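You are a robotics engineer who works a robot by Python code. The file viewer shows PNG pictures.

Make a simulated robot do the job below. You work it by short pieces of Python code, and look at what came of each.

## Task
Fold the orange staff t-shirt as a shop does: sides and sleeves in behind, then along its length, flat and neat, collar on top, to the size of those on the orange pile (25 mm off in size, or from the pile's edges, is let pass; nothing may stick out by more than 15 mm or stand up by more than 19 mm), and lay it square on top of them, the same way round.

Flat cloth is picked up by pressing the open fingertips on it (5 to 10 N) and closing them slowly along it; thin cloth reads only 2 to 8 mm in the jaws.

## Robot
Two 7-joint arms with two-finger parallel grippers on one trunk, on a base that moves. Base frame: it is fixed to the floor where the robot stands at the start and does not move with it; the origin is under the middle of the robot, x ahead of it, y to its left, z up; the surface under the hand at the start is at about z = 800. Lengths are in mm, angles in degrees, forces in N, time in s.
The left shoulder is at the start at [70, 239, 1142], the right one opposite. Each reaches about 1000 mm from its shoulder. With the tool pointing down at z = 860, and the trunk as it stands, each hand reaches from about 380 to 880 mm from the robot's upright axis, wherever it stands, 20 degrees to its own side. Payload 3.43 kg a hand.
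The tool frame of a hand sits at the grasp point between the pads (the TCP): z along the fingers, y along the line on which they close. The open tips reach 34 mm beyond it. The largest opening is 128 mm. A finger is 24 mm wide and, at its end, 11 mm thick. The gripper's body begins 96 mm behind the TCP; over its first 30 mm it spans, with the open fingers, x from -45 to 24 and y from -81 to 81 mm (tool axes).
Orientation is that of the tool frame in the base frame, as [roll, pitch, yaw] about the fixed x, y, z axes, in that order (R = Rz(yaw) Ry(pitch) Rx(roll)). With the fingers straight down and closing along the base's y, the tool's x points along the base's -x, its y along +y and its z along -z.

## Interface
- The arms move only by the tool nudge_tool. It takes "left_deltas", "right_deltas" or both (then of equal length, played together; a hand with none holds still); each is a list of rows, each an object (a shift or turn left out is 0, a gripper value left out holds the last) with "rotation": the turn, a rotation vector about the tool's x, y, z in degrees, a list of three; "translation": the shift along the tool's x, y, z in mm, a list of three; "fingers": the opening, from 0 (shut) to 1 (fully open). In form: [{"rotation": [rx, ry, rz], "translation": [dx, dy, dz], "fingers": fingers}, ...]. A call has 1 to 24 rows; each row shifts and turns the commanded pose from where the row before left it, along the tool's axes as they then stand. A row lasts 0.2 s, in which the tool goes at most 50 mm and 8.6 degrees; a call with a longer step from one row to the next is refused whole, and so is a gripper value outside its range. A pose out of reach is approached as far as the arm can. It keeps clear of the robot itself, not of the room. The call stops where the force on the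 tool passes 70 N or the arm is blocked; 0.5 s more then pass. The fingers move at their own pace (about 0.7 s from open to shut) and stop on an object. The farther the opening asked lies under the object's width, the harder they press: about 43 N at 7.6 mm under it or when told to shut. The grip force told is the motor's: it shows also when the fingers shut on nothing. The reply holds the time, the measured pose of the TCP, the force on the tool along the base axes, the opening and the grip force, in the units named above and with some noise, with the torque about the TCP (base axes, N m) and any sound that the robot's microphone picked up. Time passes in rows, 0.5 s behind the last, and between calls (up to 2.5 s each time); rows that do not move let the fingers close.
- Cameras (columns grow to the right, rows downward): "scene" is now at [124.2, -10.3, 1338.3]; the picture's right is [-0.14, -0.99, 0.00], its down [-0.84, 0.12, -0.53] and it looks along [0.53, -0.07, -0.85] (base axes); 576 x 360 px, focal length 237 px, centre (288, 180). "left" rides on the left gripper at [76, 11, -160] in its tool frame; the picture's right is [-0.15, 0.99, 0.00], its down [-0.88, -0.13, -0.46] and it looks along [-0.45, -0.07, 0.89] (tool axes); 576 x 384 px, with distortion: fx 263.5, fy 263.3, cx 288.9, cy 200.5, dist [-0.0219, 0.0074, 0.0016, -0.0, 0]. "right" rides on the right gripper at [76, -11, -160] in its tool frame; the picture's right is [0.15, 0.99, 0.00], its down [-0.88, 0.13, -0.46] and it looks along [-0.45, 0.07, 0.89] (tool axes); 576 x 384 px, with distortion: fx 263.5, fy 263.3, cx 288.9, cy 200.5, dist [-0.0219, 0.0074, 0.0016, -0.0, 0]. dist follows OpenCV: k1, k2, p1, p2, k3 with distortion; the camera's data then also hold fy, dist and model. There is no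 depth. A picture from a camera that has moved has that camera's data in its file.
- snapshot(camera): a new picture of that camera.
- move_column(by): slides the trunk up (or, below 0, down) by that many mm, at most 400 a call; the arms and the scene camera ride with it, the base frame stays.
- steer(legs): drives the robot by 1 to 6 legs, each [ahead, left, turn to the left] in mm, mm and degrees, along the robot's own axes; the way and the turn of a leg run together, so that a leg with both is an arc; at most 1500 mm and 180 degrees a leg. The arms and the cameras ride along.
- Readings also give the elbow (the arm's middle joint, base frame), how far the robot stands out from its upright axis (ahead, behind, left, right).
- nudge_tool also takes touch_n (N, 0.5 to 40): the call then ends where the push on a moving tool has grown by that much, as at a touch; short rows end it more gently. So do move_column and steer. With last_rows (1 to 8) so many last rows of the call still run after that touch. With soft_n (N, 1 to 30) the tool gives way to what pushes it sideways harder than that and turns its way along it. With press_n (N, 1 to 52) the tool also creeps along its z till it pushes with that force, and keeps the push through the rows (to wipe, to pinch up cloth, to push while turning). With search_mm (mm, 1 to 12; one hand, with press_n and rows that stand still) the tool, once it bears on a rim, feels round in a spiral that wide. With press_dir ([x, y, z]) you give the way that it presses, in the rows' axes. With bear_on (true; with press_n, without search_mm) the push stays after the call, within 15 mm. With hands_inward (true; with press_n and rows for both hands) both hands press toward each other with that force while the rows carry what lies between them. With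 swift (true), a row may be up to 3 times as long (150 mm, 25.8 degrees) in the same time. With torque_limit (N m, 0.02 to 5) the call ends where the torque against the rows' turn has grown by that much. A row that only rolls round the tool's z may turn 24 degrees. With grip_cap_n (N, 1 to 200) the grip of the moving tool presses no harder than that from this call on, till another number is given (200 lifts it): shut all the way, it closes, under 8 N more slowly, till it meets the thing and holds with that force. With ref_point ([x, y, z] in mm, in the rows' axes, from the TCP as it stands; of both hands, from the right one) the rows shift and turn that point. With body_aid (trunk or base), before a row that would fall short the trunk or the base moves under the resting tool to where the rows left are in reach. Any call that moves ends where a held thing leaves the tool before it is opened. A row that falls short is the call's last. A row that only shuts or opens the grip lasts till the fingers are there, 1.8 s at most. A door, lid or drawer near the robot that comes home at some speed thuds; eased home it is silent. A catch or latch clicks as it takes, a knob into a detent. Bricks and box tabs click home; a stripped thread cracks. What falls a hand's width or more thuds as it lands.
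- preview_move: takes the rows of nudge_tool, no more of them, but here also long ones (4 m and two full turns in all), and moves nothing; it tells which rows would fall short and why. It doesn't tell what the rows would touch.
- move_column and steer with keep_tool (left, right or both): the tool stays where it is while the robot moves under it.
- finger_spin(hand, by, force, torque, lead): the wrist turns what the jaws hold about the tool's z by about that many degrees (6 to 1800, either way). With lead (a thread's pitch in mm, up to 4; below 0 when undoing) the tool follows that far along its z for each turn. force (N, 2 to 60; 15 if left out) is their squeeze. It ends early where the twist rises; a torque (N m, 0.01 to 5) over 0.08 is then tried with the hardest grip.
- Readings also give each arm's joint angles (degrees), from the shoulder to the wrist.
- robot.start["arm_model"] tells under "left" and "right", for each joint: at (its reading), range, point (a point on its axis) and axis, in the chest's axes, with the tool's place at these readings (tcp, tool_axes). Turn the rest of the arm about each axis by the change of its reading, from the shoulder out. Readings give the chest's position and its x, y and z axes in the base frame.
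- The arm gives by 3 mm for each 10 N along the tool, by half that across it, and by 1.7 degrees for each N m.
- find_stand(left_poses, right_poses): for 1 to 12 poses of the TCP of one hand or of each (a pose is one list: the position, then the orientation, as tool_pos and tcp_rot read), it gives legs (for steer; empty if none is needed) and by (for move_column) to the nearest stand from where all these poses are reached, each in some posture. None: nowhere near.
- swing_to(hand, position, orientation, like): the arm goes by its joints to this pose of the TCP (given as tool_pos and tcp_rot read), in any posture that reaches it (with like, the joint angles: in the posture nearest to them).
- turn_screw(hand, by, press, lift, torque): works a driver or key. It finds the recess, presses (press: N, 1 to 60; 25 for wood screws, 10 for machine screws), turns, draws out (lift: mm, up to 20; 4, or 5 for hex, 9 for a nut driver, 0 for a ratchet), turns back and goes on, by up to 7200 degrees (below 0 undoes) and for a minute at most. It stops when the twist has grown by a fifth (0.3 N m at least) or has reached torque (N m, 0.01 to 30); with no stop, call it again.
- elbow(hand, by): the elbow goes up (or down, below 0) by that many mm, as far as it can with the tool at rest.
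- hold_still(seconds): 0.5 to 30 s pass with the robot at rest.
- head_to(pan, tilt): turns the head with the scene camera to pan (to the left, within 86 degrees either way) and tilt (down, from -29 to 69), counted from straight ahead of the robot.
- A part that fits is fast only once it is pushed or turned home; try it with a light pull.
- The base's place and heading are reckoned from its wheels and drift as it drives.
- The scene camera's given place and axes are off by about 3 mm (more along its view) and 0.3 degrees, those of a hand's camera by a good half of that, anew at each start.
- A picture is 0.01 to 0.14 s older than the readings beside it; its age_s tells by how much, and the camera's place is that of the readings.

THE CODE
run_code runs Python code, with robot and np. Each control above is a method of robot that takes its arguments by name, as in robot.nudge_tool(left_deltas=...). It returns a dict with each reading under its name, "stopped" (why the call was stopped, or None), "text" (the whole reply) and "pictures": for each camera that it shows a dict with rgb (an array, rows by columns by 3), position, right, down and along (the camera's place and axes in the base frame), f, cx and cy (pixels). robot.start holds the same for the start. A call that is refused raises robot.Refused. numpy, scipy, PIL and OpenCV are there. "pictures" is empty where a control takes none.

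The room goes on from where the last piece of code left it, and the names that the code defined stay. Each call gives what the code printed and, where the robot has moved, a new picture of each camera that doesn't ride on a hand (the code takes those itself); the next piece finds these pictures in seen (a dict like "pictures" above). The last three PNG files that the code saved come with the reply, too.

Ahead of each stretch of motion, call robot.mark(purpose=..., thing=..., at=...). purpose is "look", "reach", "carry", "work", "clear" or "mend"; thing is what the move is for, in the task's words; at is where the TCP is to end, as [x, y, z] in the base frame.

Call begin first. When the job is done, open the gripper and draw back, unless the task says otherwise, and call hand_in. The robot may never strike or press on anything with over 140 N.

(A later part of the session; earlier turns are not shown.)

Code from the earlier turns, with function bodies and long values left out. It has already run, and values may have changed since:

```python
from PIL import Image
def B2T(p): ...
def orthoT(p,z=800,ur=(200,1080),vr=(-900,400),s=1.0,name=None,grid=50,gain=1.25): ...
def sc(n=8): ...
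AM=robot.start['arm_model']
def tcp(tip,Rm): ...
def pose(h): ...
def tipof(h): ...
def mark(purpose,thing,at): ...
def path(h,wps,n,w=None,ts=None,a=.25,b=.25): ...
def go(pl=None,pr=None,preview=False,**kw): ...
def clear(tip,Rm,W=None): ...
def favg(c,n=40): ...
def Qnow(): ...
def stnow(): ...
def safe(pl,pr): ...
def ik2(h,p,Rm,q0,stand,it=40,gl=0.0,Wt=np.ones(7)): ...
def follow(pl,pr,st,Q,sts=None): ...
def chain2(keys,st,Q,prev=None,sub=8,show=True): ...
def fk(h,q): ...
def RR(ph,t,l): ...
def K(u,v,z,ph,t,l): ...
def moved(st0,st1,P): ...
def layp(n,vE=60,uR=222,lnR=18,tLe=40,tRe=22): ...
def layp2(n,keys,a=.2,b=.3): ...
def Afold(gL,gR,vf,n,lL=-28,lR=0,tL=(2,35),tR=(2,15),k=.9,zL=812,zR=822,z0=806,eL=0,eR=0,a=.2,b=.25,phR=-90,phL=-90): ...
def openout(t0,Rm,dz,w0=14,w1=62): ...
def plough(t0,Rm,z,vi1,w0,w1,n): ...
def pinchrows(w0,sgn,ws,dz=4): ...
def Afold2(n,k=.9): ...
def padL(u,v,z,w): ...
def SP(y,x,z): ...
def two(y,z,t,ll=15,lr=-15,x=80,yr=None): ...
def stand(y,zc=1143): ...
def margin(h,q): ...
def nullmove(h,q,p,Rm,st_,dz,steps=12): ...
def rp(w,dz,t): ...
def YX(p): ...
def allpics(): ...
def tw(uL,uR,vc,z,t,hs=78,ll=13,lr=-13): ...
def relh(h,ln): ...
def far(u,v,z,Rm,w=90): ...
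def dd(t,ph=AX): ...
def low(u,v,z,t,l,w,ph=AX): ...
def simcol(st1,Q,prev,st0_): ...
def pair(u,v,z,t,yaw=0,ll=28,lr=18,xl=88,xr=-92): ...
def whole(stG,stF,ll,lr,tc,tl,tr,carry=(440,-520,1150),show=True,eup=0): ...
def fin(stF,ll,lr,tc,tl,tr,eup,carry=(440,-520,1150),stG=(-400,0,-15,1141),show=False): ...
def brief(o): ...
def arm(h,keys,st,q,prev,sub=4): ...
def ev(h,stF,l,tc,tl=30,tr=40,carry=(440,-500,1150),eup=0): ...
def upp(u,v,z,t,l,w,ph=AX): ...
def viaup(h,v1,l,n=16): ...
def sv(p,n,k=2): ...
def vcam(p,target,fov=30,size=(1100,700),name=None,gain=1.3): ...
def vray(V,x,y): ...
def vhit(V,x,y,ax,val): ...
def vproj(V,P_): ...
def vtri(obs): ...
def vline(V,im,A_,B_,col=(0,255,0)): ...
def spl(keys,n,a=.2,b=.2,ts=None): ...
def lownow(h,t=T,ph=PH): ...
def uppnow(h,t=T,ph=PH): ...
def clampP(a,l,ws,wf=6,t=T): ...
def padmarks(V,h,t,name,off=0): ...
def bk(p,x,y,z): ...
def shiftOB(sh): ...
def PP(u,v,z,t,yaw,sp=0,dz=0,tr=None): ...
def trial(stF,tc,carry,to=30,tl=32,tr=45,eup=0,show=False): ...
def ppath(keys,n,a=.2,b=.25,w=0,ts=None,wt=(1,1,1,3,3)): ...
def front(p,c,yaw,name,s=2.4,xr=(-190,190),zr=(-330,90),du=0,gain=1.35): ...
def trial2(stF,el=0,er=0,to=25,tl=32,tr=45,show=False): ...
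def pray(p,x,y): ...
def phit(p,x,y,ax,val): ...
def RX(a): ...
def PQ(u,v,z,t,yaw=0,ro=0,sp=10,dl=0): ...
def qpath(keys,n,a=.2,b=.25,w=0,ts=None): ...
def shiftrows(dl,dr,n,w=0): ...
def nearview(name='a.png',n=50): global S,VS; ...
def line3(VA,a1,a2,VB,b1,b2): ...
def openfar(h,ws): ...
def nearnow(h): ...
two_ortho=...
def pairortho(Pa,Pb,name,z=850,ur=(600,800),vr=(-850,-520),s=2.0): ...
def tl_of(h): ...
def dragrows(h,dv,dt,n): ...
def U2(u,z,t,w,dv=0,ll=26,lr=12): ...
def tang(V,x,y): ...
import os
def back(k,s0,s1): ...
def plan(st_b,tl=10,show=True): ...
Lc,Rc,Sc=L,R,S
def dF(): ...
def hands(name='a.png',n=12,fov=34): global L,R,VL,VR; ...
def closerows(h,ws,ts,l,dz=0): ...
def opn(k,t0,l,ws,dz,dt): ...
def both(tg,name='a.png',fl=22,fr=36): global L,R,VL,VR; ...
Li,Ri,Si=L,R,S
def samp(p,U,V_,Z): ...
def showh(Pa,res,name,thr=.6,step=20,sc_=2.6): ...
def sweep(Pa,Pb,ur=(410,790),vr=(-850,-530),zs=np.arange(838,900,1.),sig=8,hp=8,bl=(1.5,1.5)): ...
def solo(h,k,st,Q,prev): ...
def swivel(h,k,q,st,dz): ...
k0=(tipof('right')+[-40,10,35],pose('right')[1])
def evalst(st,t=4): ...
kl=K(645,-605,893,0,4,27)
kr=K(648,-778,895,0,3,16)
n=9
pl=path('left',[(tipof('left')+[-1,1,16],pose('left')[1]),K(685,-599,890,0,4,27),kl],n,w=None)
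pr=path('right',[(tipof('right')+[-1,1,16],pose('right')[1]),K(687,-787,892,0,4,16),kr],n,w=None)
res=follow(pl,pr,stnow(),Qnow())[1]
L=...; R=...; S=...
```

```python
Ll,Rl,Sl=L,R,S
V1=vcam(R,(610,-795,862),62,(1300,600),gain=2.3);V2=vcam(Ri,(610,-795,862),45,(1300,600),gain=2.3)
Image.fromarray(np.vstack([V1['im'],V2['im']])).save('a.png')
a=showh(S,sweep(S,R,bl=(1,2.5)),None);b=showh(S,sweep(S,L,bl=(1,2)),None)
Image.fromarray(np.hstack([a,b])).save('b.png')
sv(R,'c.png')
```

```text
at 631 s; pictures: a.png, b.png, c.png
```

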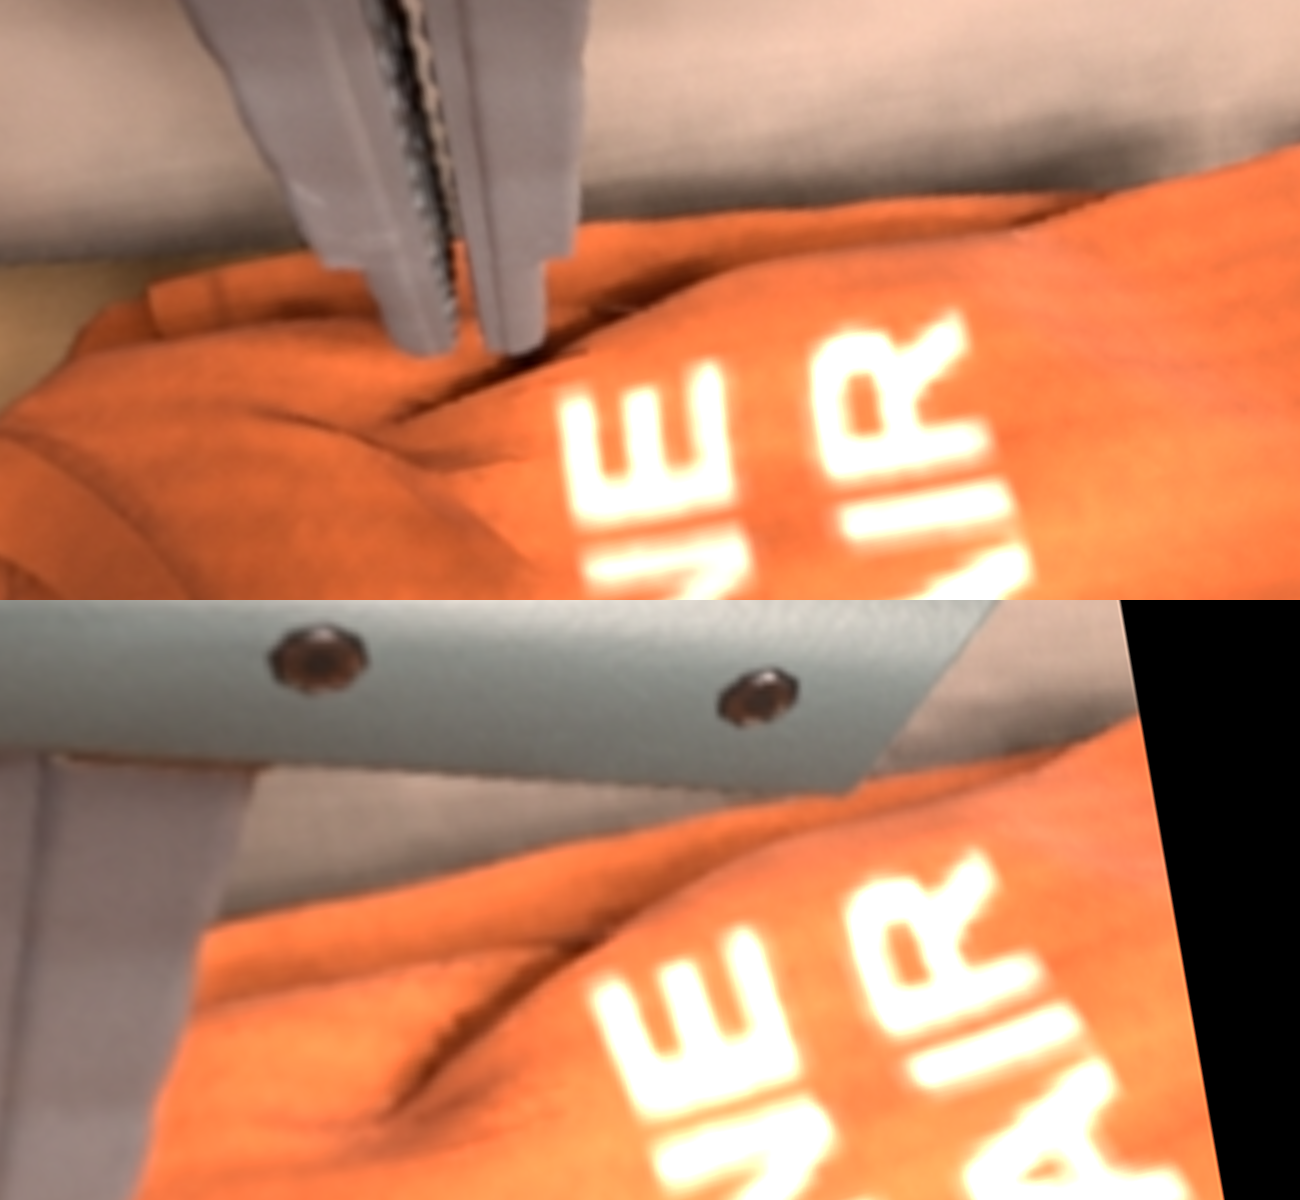

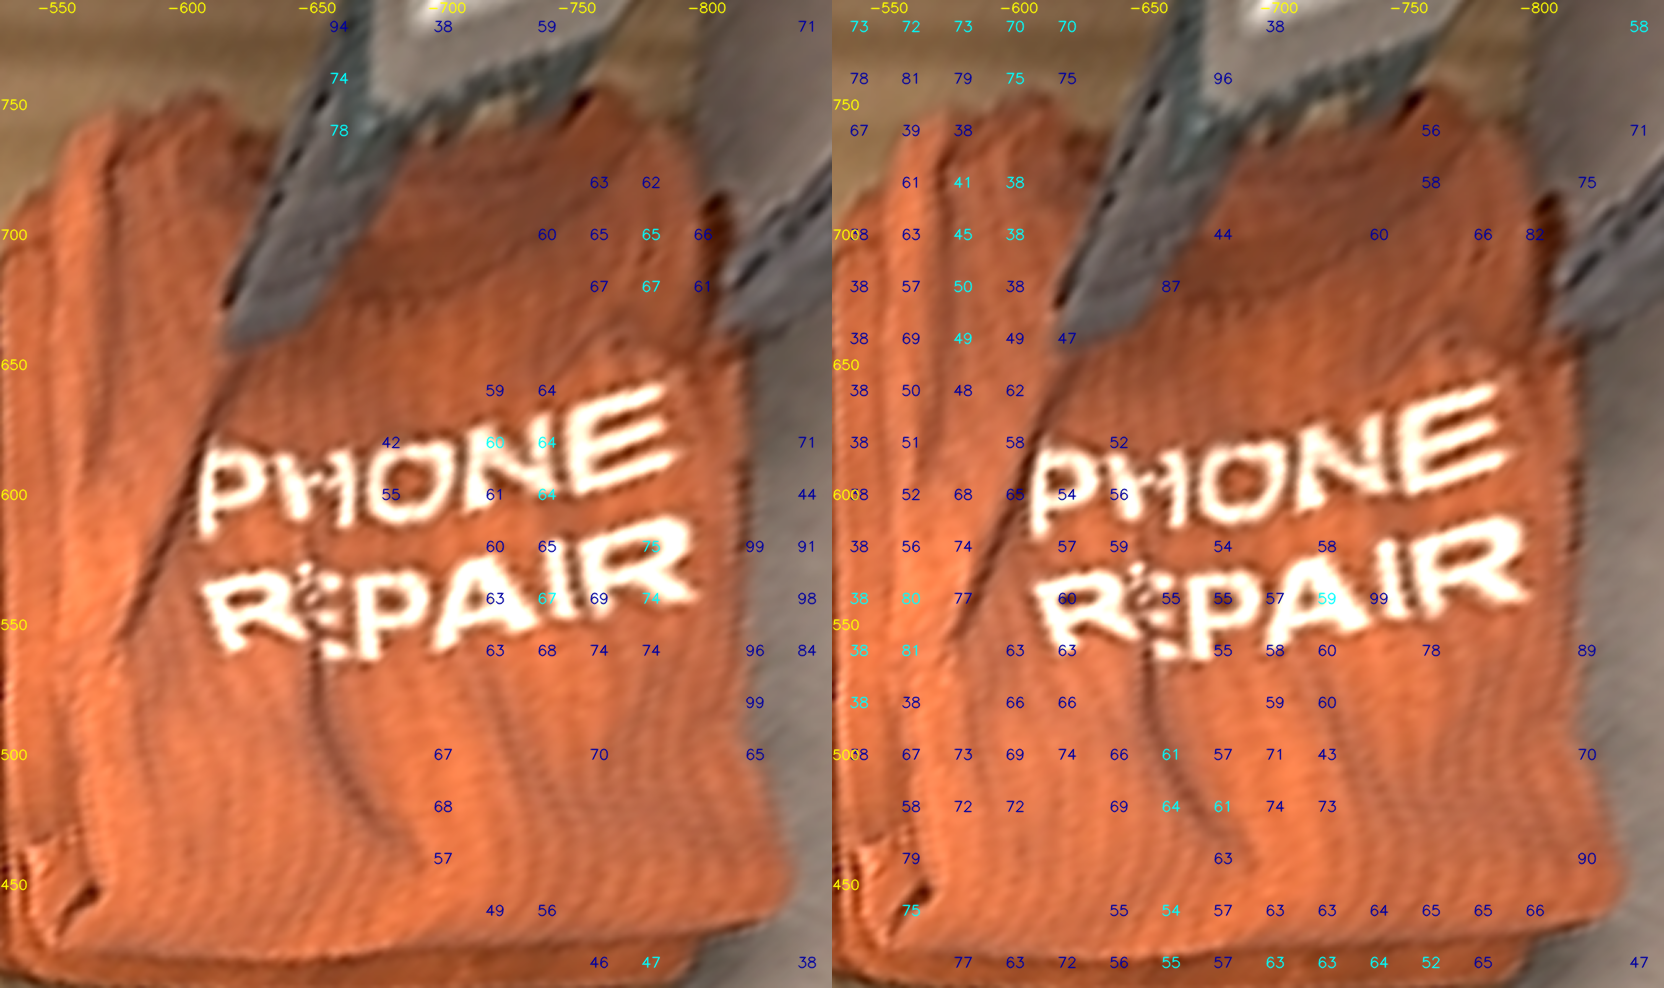

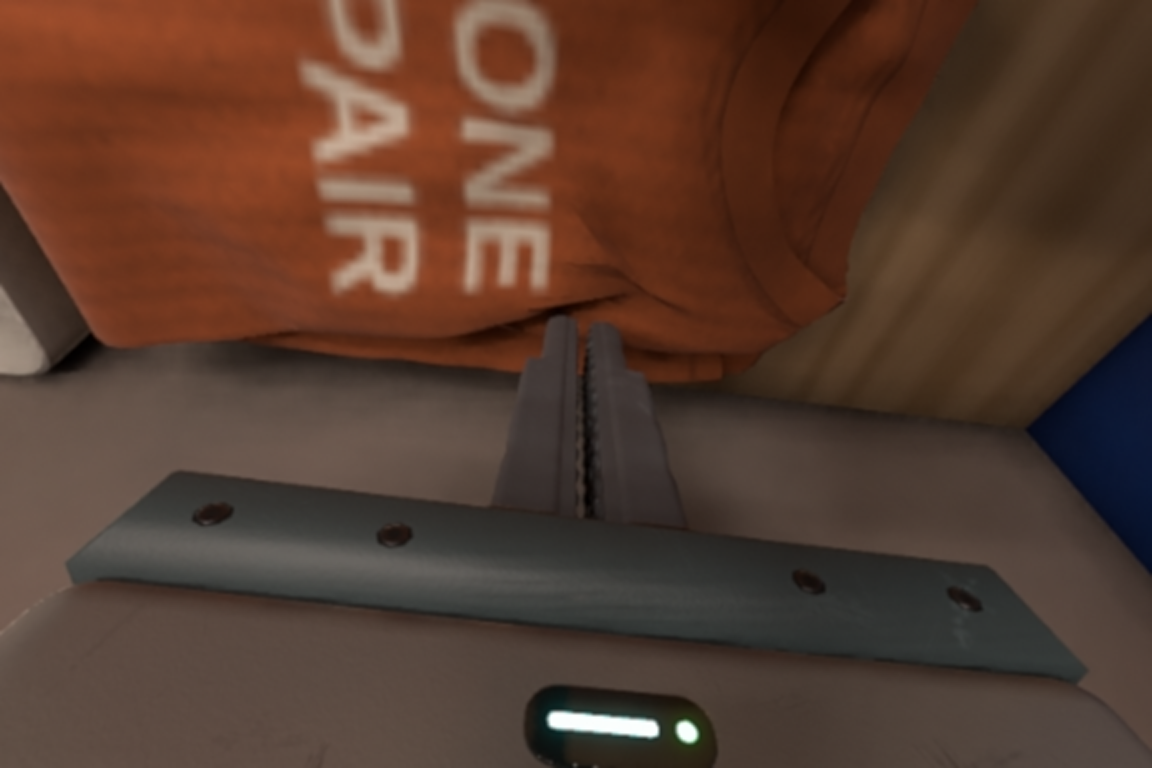

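```python
dr=K(661,-792,852,0,3,15);kl=K(590,-600,892,0,4,27)
n=8
pr=path('right',[(dr[0]+[0,0,20],dr[1]),dr],n,w=None,a=.2,b=.5);pl=path('left',[kl],n,w=None)
pl+=[pl[-1]]*2;pr+=[pr[-1]]*2
res=follow(pl,pr,stnow(),Qnow())[1];print(res)
if res['err']<2 and min(list(res['cR'].values())+[99])>8 and res['gg']>35 and safe(pl,pr):
    mark('reach','orange staff t-shirt',tcp(*dr))
    go(pl,pr);print(dF());R=favg('right',12);V1=vcam(R,(640,-795,862),62,(1300,600),'a.png',gain=2.3)
```

```text
{'err': 0, 'L': [87, -2, -88, 72, 78, -65, 9], 'eL': [591, -140, 1125], 'cL': {}, 'R': [90, 26, -98, 47, -99, 81, -92], 'eR': [316, -664, 1142], 'cR': {'wrist-red': 13, 'fore-red': 12, 'fore-yellow': 43, 'elbow-yellow': 27, 'upper-yellow': 30}, 'gg': 50, 'ad': 223}
max step {'left_deltas': (np.float64(8.4), np.float64(0.1)), 'right_deltas': (np.float64(9.4), np.float64(0.4))}
every row is in reach
max step {'left_deltas': (np.float64(8.4), np.float64(0.1)), 'right_deltas': (np.float64(9.4), np.float64(0.4))}
t 633.3 stopped None
left tip [ 590.2 -599.8  891.5] z [ 0.1 -0.5 -0.9] y [1.  0.  0.1] F [ 0.7 -1.9 -1.3] w 4.8 g 0.0 q [ 88  -2 -88  73  78 -65  11] elb [ 591. -136. 1129.]
right tip [ 661.5 -791.7  852. ] z [ 0.1 -0.3 -1. ] y [ 1.  -0.   0.1] F [0.8 1.3 2.8] w 4.1 g 0.1 q [  91   27  -98   49 -100   81  -91] elb [ 312. -666. 1145.]
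base [71.5, -96.4, -18.5] chest [76.0, -97.0, 1144.4]
  > left joints allow a turn about the tool's z of: [180.0, -180.0]
  > right joints allow a turn about the tool's z of: [260.0, -80.0]
  > stops so far: 1
{'left': [0.3, -0.0, -0.0], 'right': [0.3, -0.2, 1.0]}
at 633 s; pictures: scene, a.png
```

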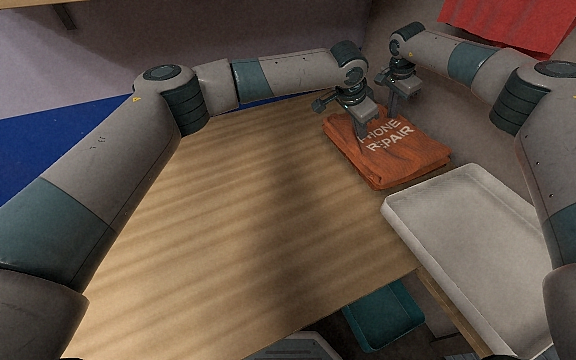

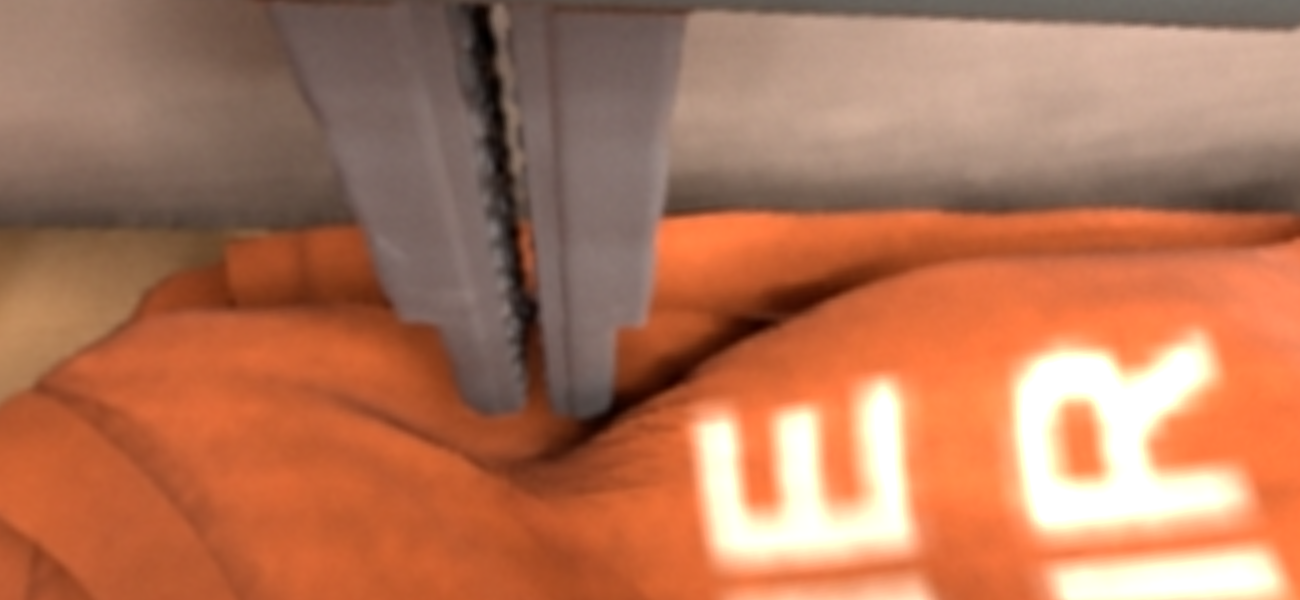

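```python
tr_=tipof('right')
pr=path('right',[(tr_+[0,0,-3.5],pose('right')[1]),(tr_+[2,-18,-3.3],RR(0,3,19))],9,w=None,ts=[0,.25,1]);pr+=[pr[-1]]*2
Lh=(tipof('left'),pose('left')[1])
res=follow([Lh]*len(pr),pr,stnow(),Qnow())[1];print(res)
if res['err']<2 and min(list(res['cR'].values())+[99])>8 and res['gg']>35 and safe(None,pr):
    mark('work','orange staff t-shirt',tcp(*pr[-1][:2]))
    go(None,pr);print(dF());R=favg('right',12);V1=vcam(R,(640,-795,862),62,(1300,600),'a.png',gain=2.3);S=sc(30);two_ortho(Sl,S,'b.png')
```

```text
{'err': 0, 'L': [87, -2, -88, 72, 78, -65, 10], 'eL': [591, -140, 1126], 'cL': {}, 'R': [90, 26, -100, 46, -102, 79, -92], 'eR': [320, -660, 1140], 'cR': {'wrist-red': 23, 'fore-red': 22, 'elbow-yellow': 44}, 'gg': 53, 'ad': 225}
max step {'right_deltas': (np.float64(4.1), np.float64(0.7))}
every row is in reach
max step {'right_deltas': (np.float64(4.1), np.float64(0.7))}
t 635.5 stopped None
left tip [ 590.  -599.7  891.6] z [ 0.1 -0.5 -0.9] y [1.  0.  0.1] F [ 0.1 -2.5 -1.5] w 4.8 g 0.0 q [ 88  -2 -88  73  78 -65  11] elb [ 591. -137. 1129.]
right tip [ 663.6 -808.7  850.2] z [ 0.1 -0.3 -0.9] y [1.  0.  0.1] F [0.6 2.1 5. ] w 4.1 g 0.1 q [  91   27  -99   48 -102   80  -91] elb [ 314. -663. 1144.]
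base [71.5, -96.4, -18.5] chest [75.7, -96.6, 1144.4]
  > right joints allow a turn about the tool's z of: [270.0, -80.0]
  > stops so far: 1
{'left': [-0.0, -0.4, -0.1], 'right': [0.4, 0.7, 3.3]}
at 636 s; pictures: scene, a.png, b.png
```

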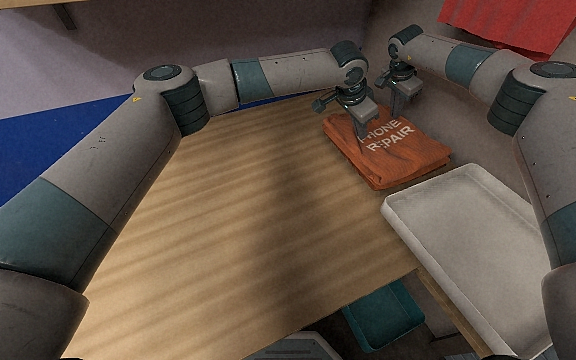

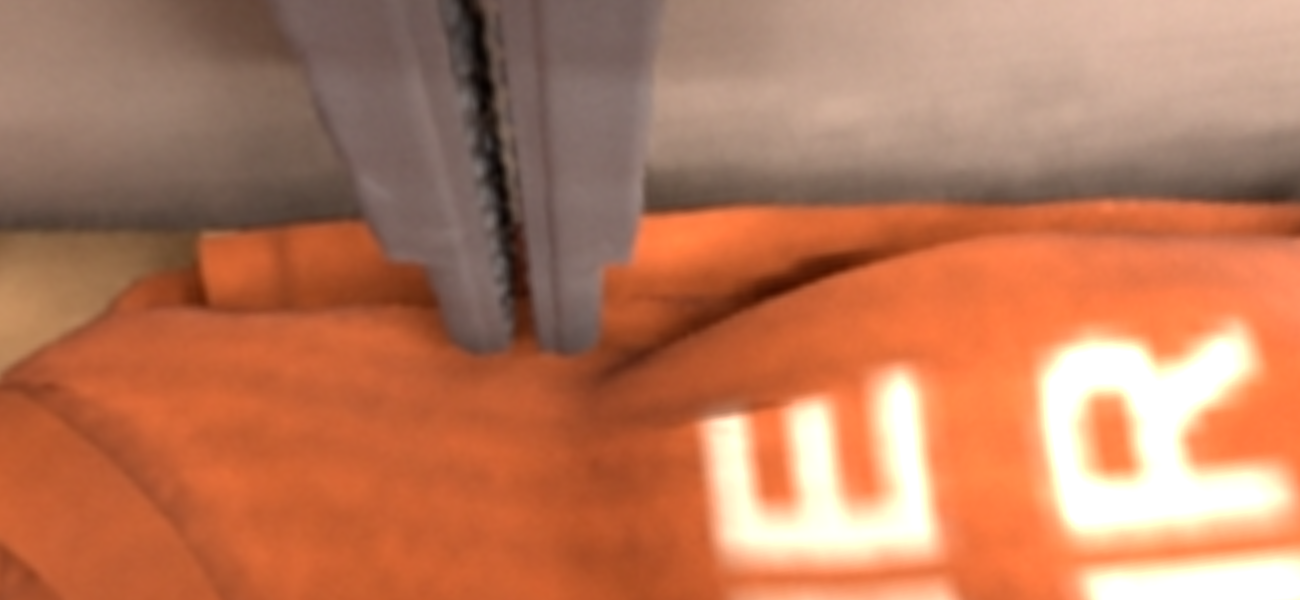

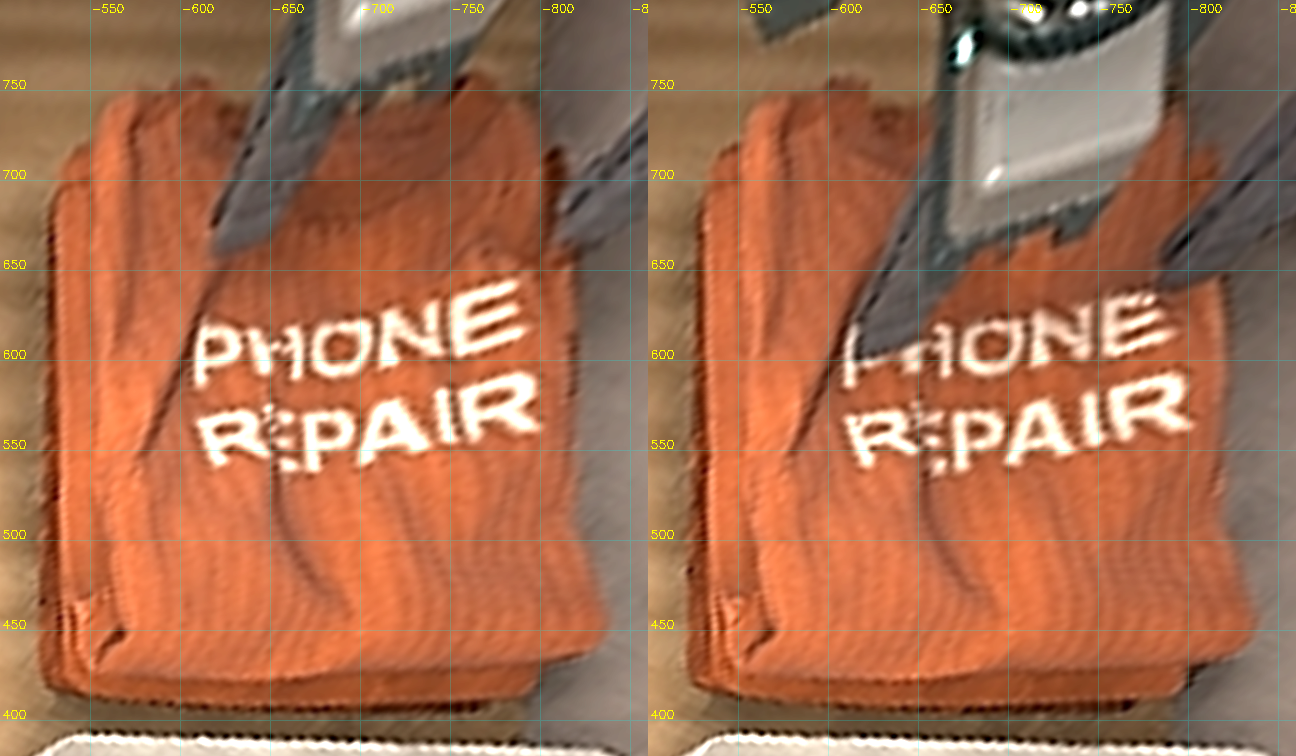

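```python
R=favg('right',20)
ims=[]
for p_ in(Rc,Rl,R):
    orthoT(p_,856,(480,790),(-850,-720),3.4,'t1.png',grid=20,gain=2.2);ims.append(np.array(Image.open('t1.png')))
os.remove('t1.png');Image.fromarray(np.hstack(ims)).save('a.png')
print(B2T(R['position']))
```

```text
[ 643.  -674.3 1007.6]
at 636 s; pictures: a.png
```

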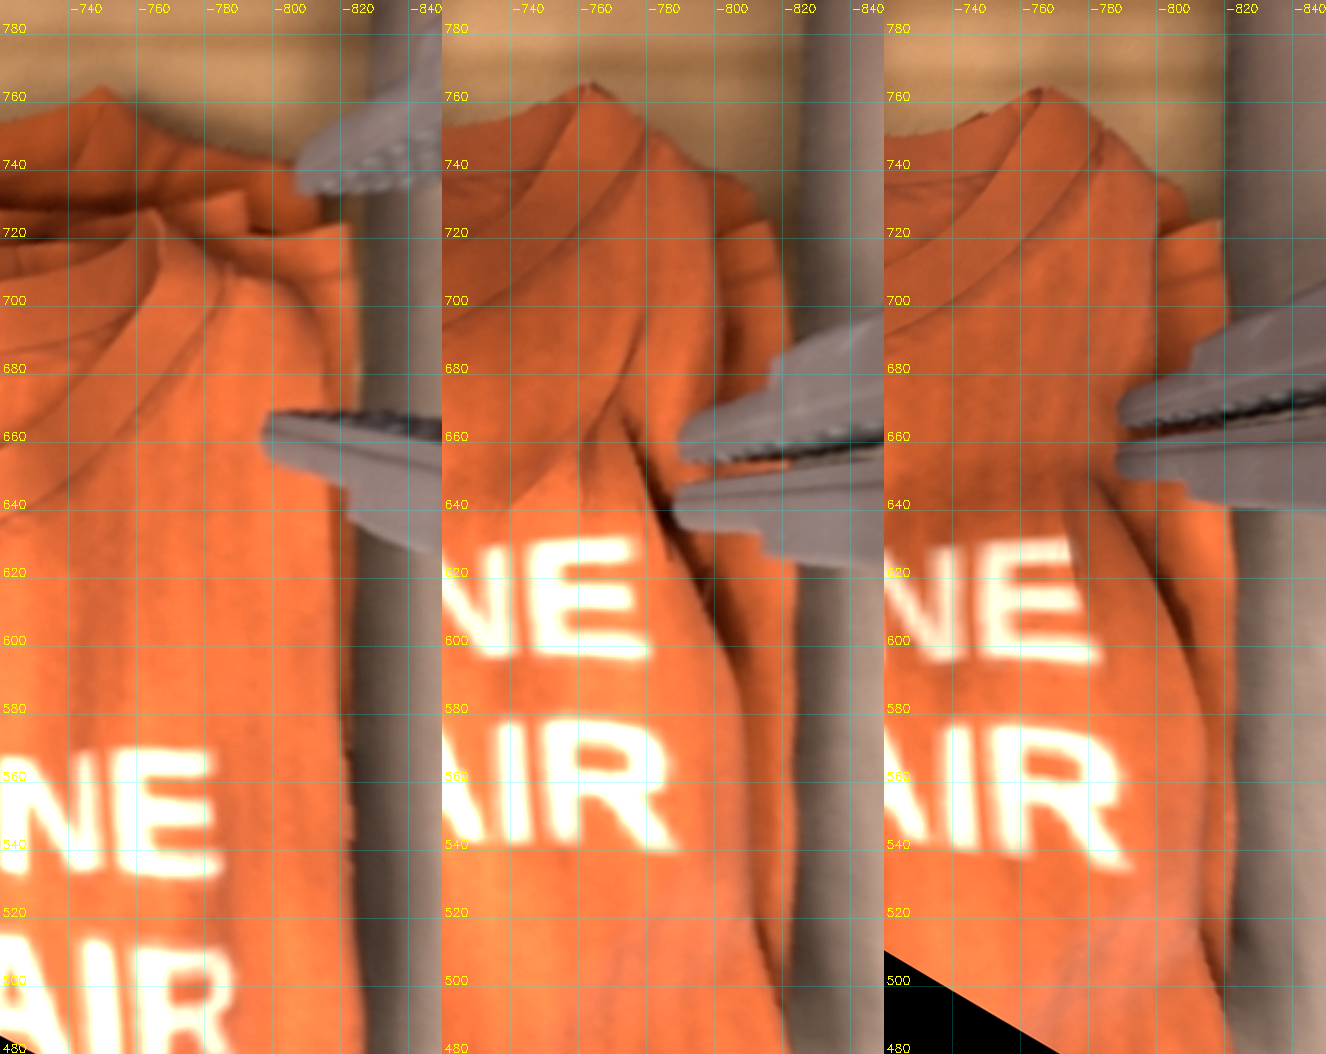

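```python
Rm_=R
tr_=tipof('right')
pr=path('right',[(tr_+[1,2,-1.2],pose('right')[1]),(tr_+[15,2,-1.2],RR(0,5,19))],8,w=None,ts=[0,.2,1]);pr+=[pr[-1]]*2
res=follow([Lh]*len(pr),pr,stnow(),Qnow())[1];print(res)
def rstrip(ps,name='a.png',z=856):
    ims=[]
    for p_ in ps:
        orthoT(p_,z,(480,790),(-850,-720),3.4,'t1.png',grid=20,gain=2.2);ims.append(np.array(Image.open('t1.png')))
    os.remove('t1.png');Image.fromarray(np.hstack(ims)).save(name)
Sm=S
if res['err']<2 and min(list(res['cR'].values())+[99])>8 and res['gg']>35 and safe(None,pr):
    mark('work','orange staff t-shirt',tcp(*pr[-1][:2]))
    go(None,pr);print(dF());R=favg('right',16);rstrip([Rl,Rm_,R]);S=sc(30);two_ortho(Sm,S,'b.png')
```

```text
{'err': 0, 'L': [87, -2, -88, 72, 78, -65, 10], 'eL': [591, -140, 1126], 'cL': {}, 'R': [89, 24, -99, 44, -103, 77, -92], 'eR': [326, -654, 1138], 'cR': {'wrist-red': 27, 'fore-red': 26}, 'gg': 57, 'ad': 221}
max step {'right_deltas': (np.float64(3.1), np.float64(0.4))}
every row is in reach
max step {'right_deltas': (np.float64(3.1), np.float64(0.4))}
t 637.9 stopped None
left tip [ 589.9 -599.7  891.8] z [ 0.1 -0.5 -0.9] y [1.  0.  0.1] F [-0.4 -2.9 -1.4] w 4.8 g 0.2 q [ 88  -2 -88  73  78 -65  11] elb [ 591. -137. 1128.]
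right tip [ 676.7 -808.1  849.6] z [ 0.1 -0.3 -0.9] y [1.  0.  0.1] F [-3.2  1.3  6.1] w 4.1 g 1.1 q [  90   25  -99   46 -103   78  -91] elb [ 321. -658. 1141.]
base [71.5, -96.4, -18.5] chest [75.1, -96.7, 1144.4]
  > right joints allow a turn about the tool's z of: [270.0, -80.0]
  > stops so far: 1
{'left': [-0.7, -0.6, 0.0], 'right': [-3.4, -0.7, 4.3]}
at 638 s; pictures: scene, a.png, b.png
```

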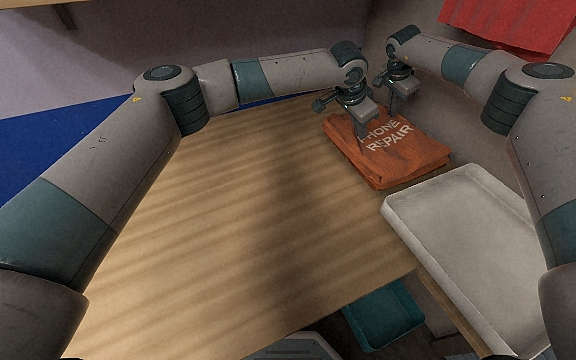

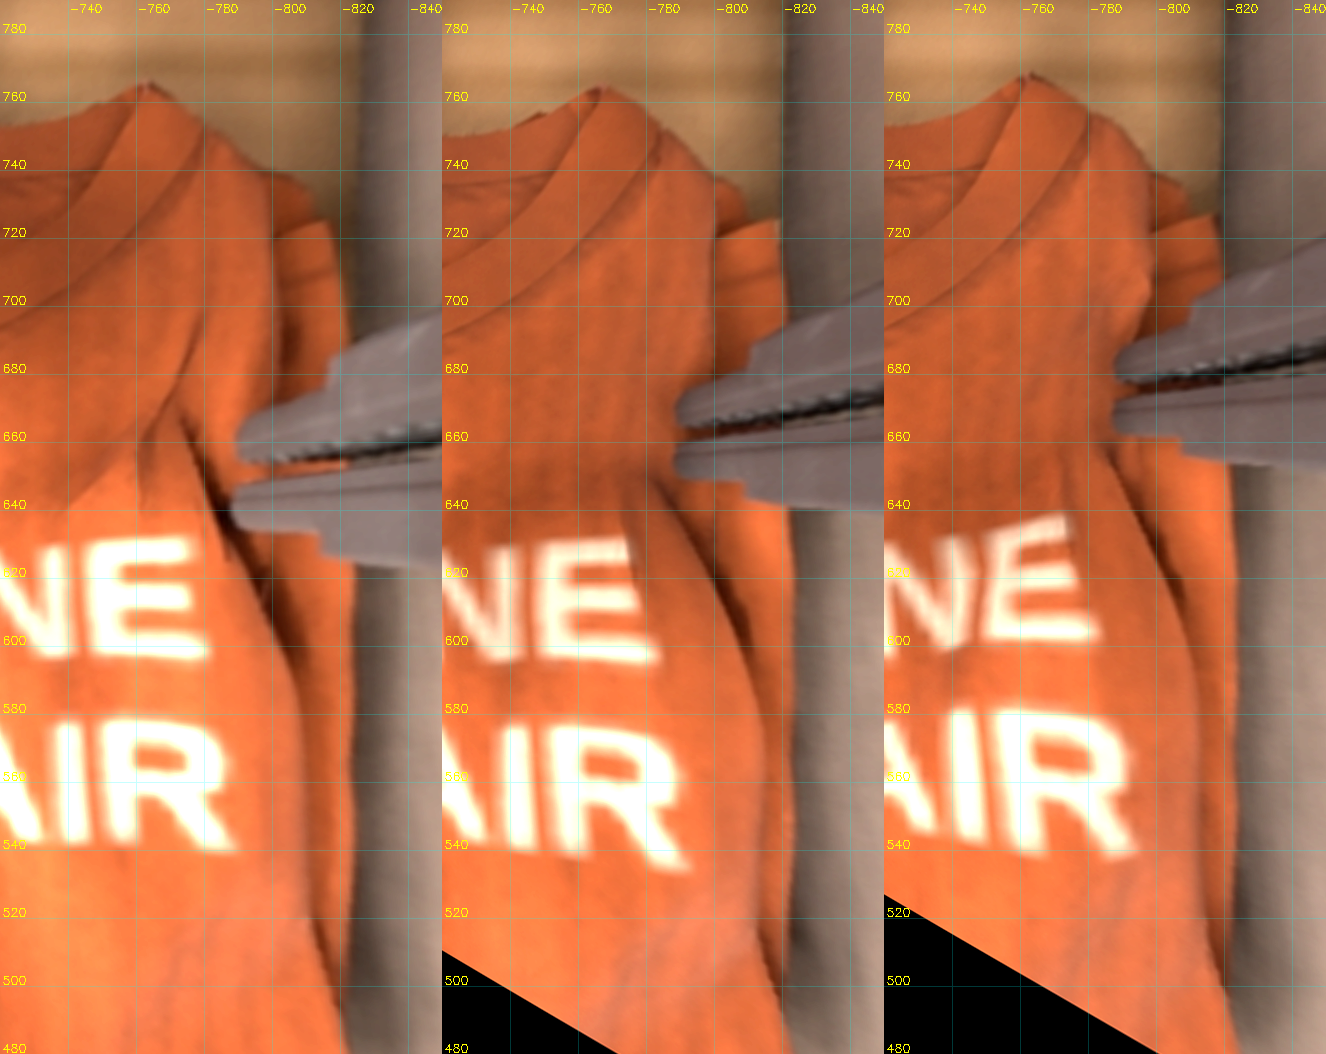

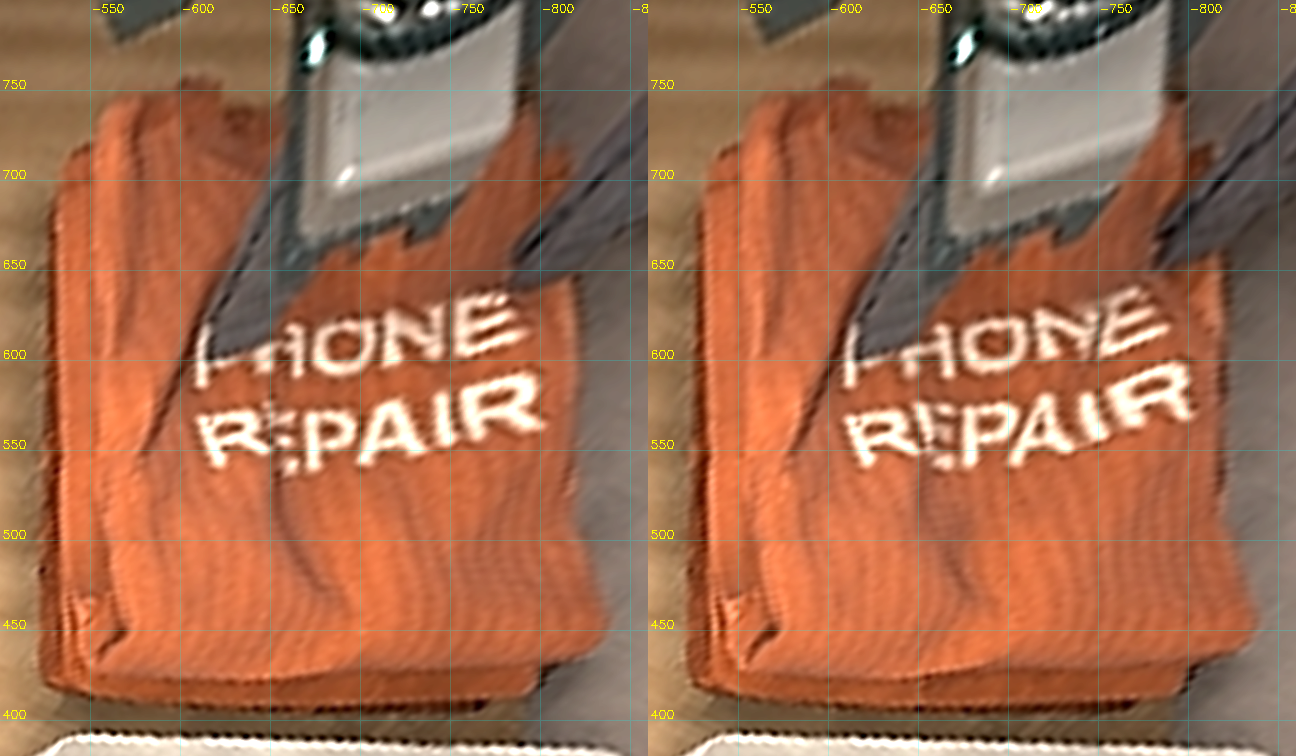

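```python
Ln=favg('left',20);Sn=S
kr=K(690,-795,905,0,6,19);dl=K(590,-598,853,0,3,27)
n=8
pr=path('right',[(tipof('right')+[-1,0,18],pose('right')[1]),kr],n,w=None)
pl=path('left',[(dl[0]+[0,-7,20],dl[1]),dl],n,w=None,a=.2,b=.5)
pl+=[pl[-1]]*2;pr+=[pr[-1]]*2
res=follow(pl,pr,stnow(),Qnow())[1];print(res)
if res['err']<2 and min(list(res['cR'].values())+[99])>8 and res['gg']>35 and safe(pl,pr):
    mark('work','orange staff t-shirt',tcp(*dl))
    go(pl,pr);print(dF());L=favg('left',16);R=favg('right',16);S=sc(30);two_ortho(Sn,S,'b.png')
    V1=vcam(Ln,(590,-590,862),75,(1300,600),gain=2.1);V2=vcam(L,(590,-590,862),80,(1300,600),gain=2.1)
    Image.fromarray(np.vstack([V1['im'],V2['im']])).save('a.png')
```

```text
{'err': 0, 'L': [84, -2, -89, 71, 77, -63, 9], 'eL': [591, -138, 1102], 'cL': {}, 'R': [94, 23, -98, 44, -102, 81, -92], 'eR': [330, -649, 1167], 'cR': {'wrist-red': 18, 'fore-red': 17, 'fore-shelf': 41, 'wrist-shelf': 42}, 'gg': 57, 'ad': 219}
max step {'left_deltas': (np.float64(6.9), np.float64(0.4)), 'right_deltas': (np.float64(9.5), np.float64(0.3))}
every row is in reach
max step {'left_deltas': (np.float64(6.9), np.float64(0.4)), 'right_deltas': (np.float64(9.5), np.float64(0.3))}
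t 640.9 stopped None
left tip [ 589.6 -598.8  853.9] z [ 0.1 -0.5 -0.9] y [1.  0.  0.1] F [ 0.9 -3.   0.7] w 4.8 g 0.1 q [ 84  -2 -89  72  76 -63  10] elb [ 591. -135. 1103.]
right tip [ 692.1 -793.6  902.7] z [ 0.1 -0.3 -0.9] y [ 1.  -0.   0.1] F [0.  1.8 2.2] w 4.1 g 0.1 q [  94   24  -98   46 -102   81  -90] elb [ 327. -650. 1169.]
base [71.5, -96.4, -18.5] chest [76.0, -97.0, 1144.4]
  > left joints allow a turn about the tool's z of: [180.0, -170.0]
  > right joints allow a turn about the tool's z of: [260.0, -80.0]
  > stops so far: 1
{'left': [0.4, -1.2, 2.1], 'right': [0.0, -0.3, -0.4]}
at 641 s; pictures: scene, b.png, a.png
```

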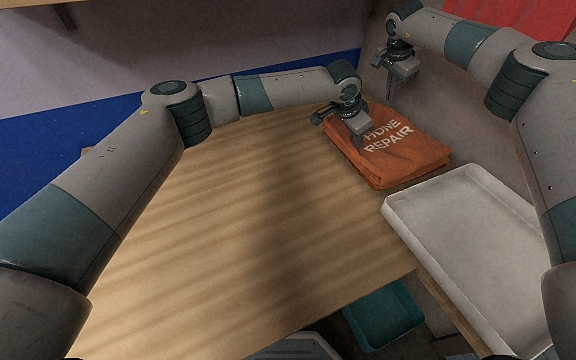

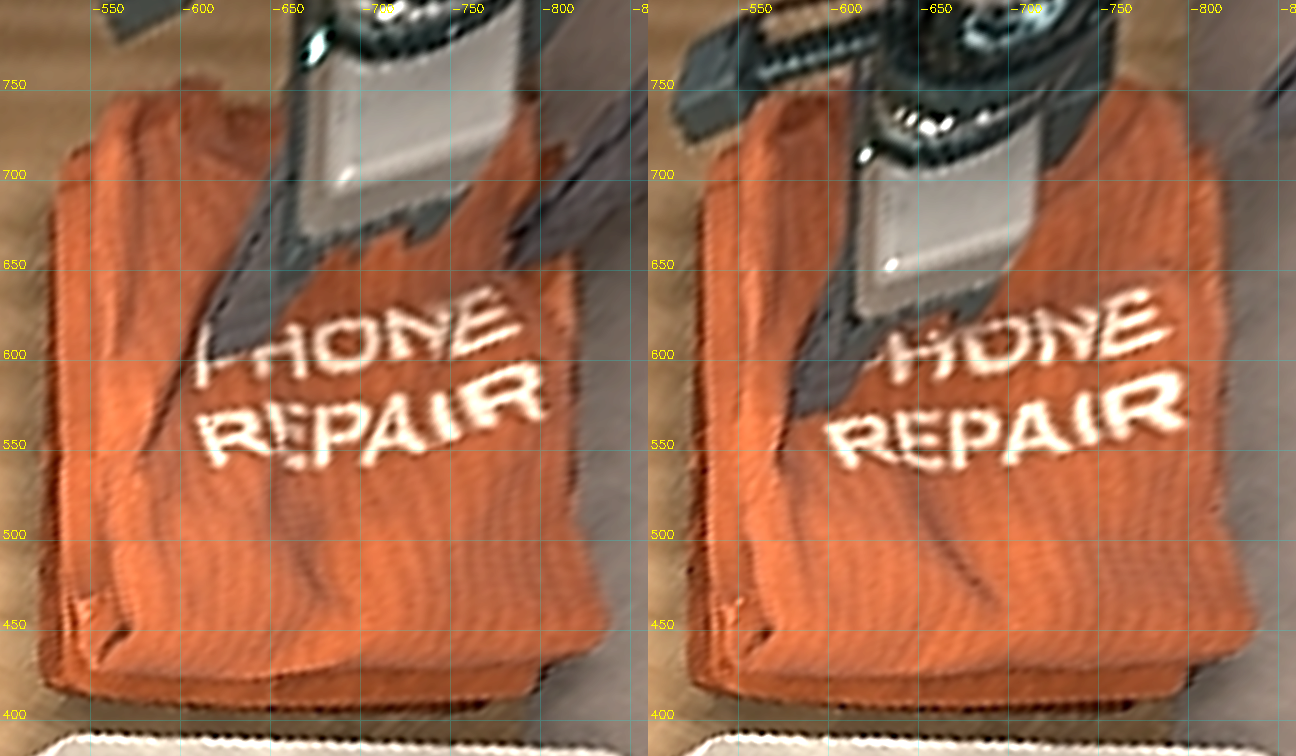

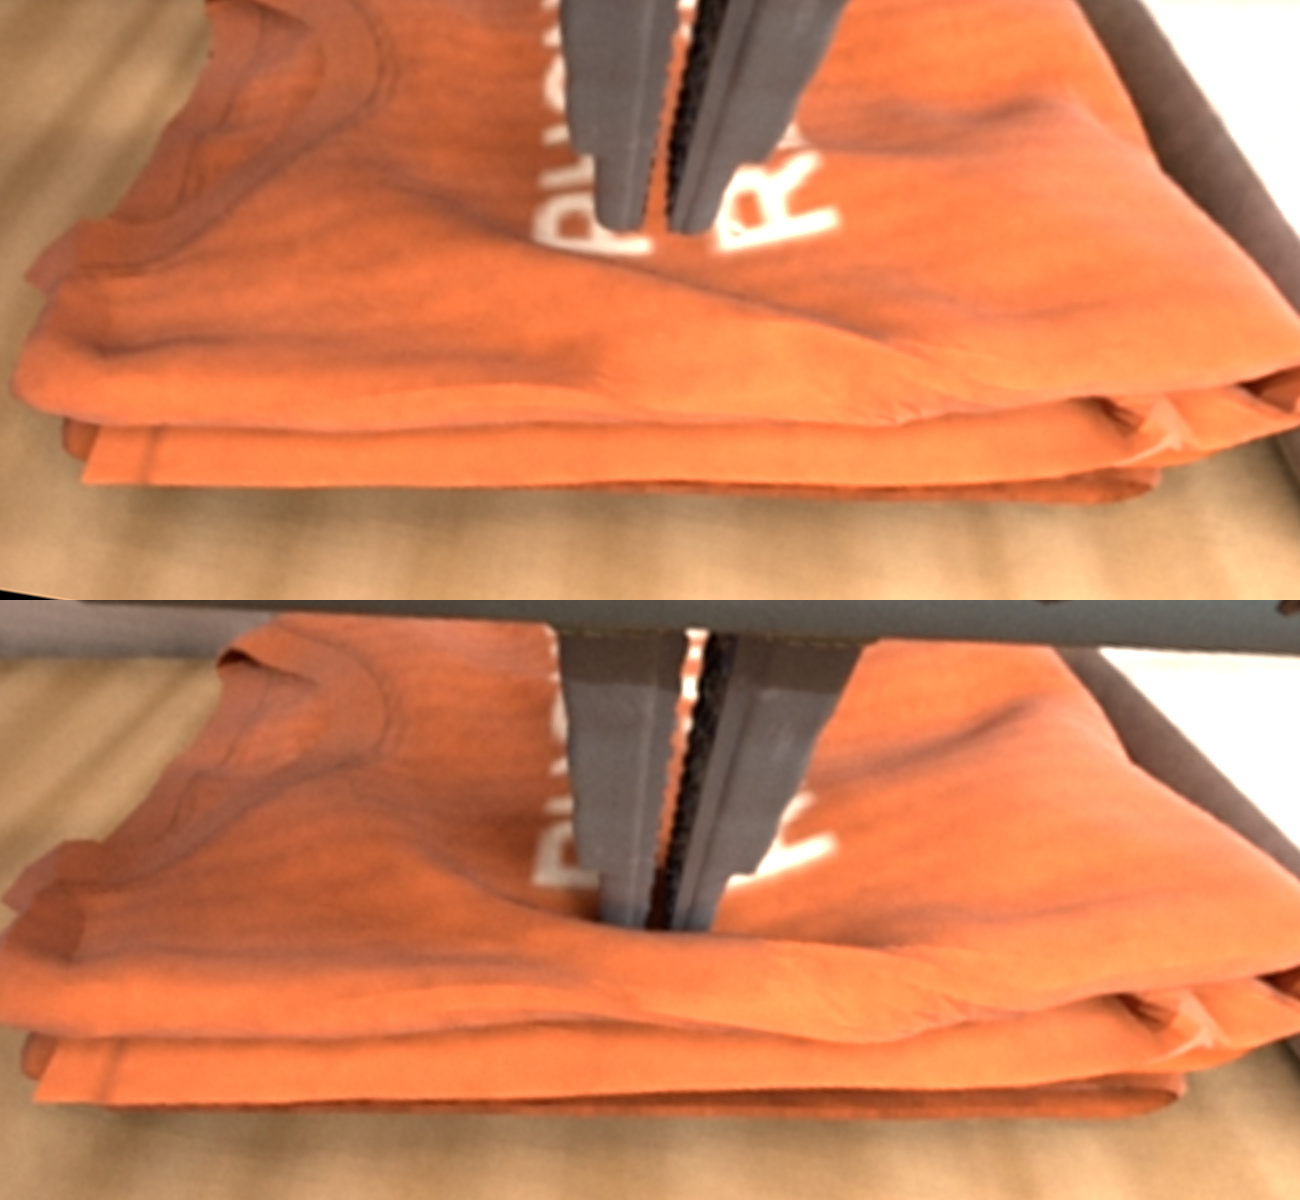

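```python
Rl_=pose('left')[1];t0=tipof('left')
pl=path('left',[(t0+[0,6,2],Rl_),(t0+[0,20,2],Rl_),(t0+[0,23,-5],Rl_)],9,w=None,ts=[0,.25,.7,1]);pl+=[pl[-1]]*3
mark('work','orange staff t-shirt',tcp(*pl[-1][:2]))
go(pl,None);print(dF());Lp1=favg('left',12)
kl=K(520,-590,900,0,3,27)
pl=path('left',[(tipof('left')+[-2,0,20],Rl_),kl],8,w=None)
mark('reach','orange staff t-shirt',tcp(*kl))
go(pl,None);L=favg('left',16);S=sc(30);two_ortho(Sn,S,'b.png')
V1=vcam(Lp1,(590,-590,862),80,(1300,600),gain=2.1);V2=vcam(L,(580,-590,862),80,(1300,600),gain=2.1)
Image.fromarray(np.vstack([V1['im'],V2['im']])).save('a.png')
```

```text
max step {'left_deltas': (np.float64(4.8), np.float64(0.0))}
t 643.5 stopped None
left tip [ 589.8 -576.   851.7] z [ 0.1 -0.5 -0.9] y [1.  0.  0.1] F [-0.3 -5.1  4. ] w 4.8 g 0.0 q [ 85   2 -90  78  76 -62  12] elb [ 604. -112. 1104.]
right tip [ 691.3 -793.7  902.8] z [ 0.1 -0.3 -0.9] y [ 1.  -0.   0.1] F [0.5 2.2 1.9] w 4.1 g 0.0 q [  94   24  -98   46 -102   81  -90] elb [ 327. -650. 1168.]
base [71.5, -96.5, -18.5] chest [75.6, -96.9, 1142.3]
  > left joints allow a turn about the tool's z of: [180.0, -190.0]
  > stops so far: 1
{'left': [-1.0, -3.3, 5.5], 'right': [0.4, 0.2, 0.0]}
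max step {'left_deltas': (np.float64(18.1), np.float64(0.2))}
t 645.7 stopped None
left tip [ 520.6 -588.8  896.4] z [ 0.  -0.5 -0.9] y [ 1.  -0.   0.1] F [ 0.6 -2.6 -1.3] w 4.8 g 0.1 q [ 89  -2 -89  84  76 -67  22] elb [ 591. -137. 1136.]
right tip [ 691.7 -793.5  902.6] z [ 0.1 -0.3 -0.9] y [ 1.  -0.   0.1] F [0.6 1.4 2.2] w 4.1 g 0.1 q [  94   24  -98   46 -102   81  -90] elb [ 327. -650. 1169.]
base [71.5, -96.4, -18.5] chest [76.1, -97.1, 1143.6]
  > left joints allow a turn about the tool's z of: [190.0, -170.0]
  > stops so far: 1
at 646 s; pictures: scene, b.png, a.png
```

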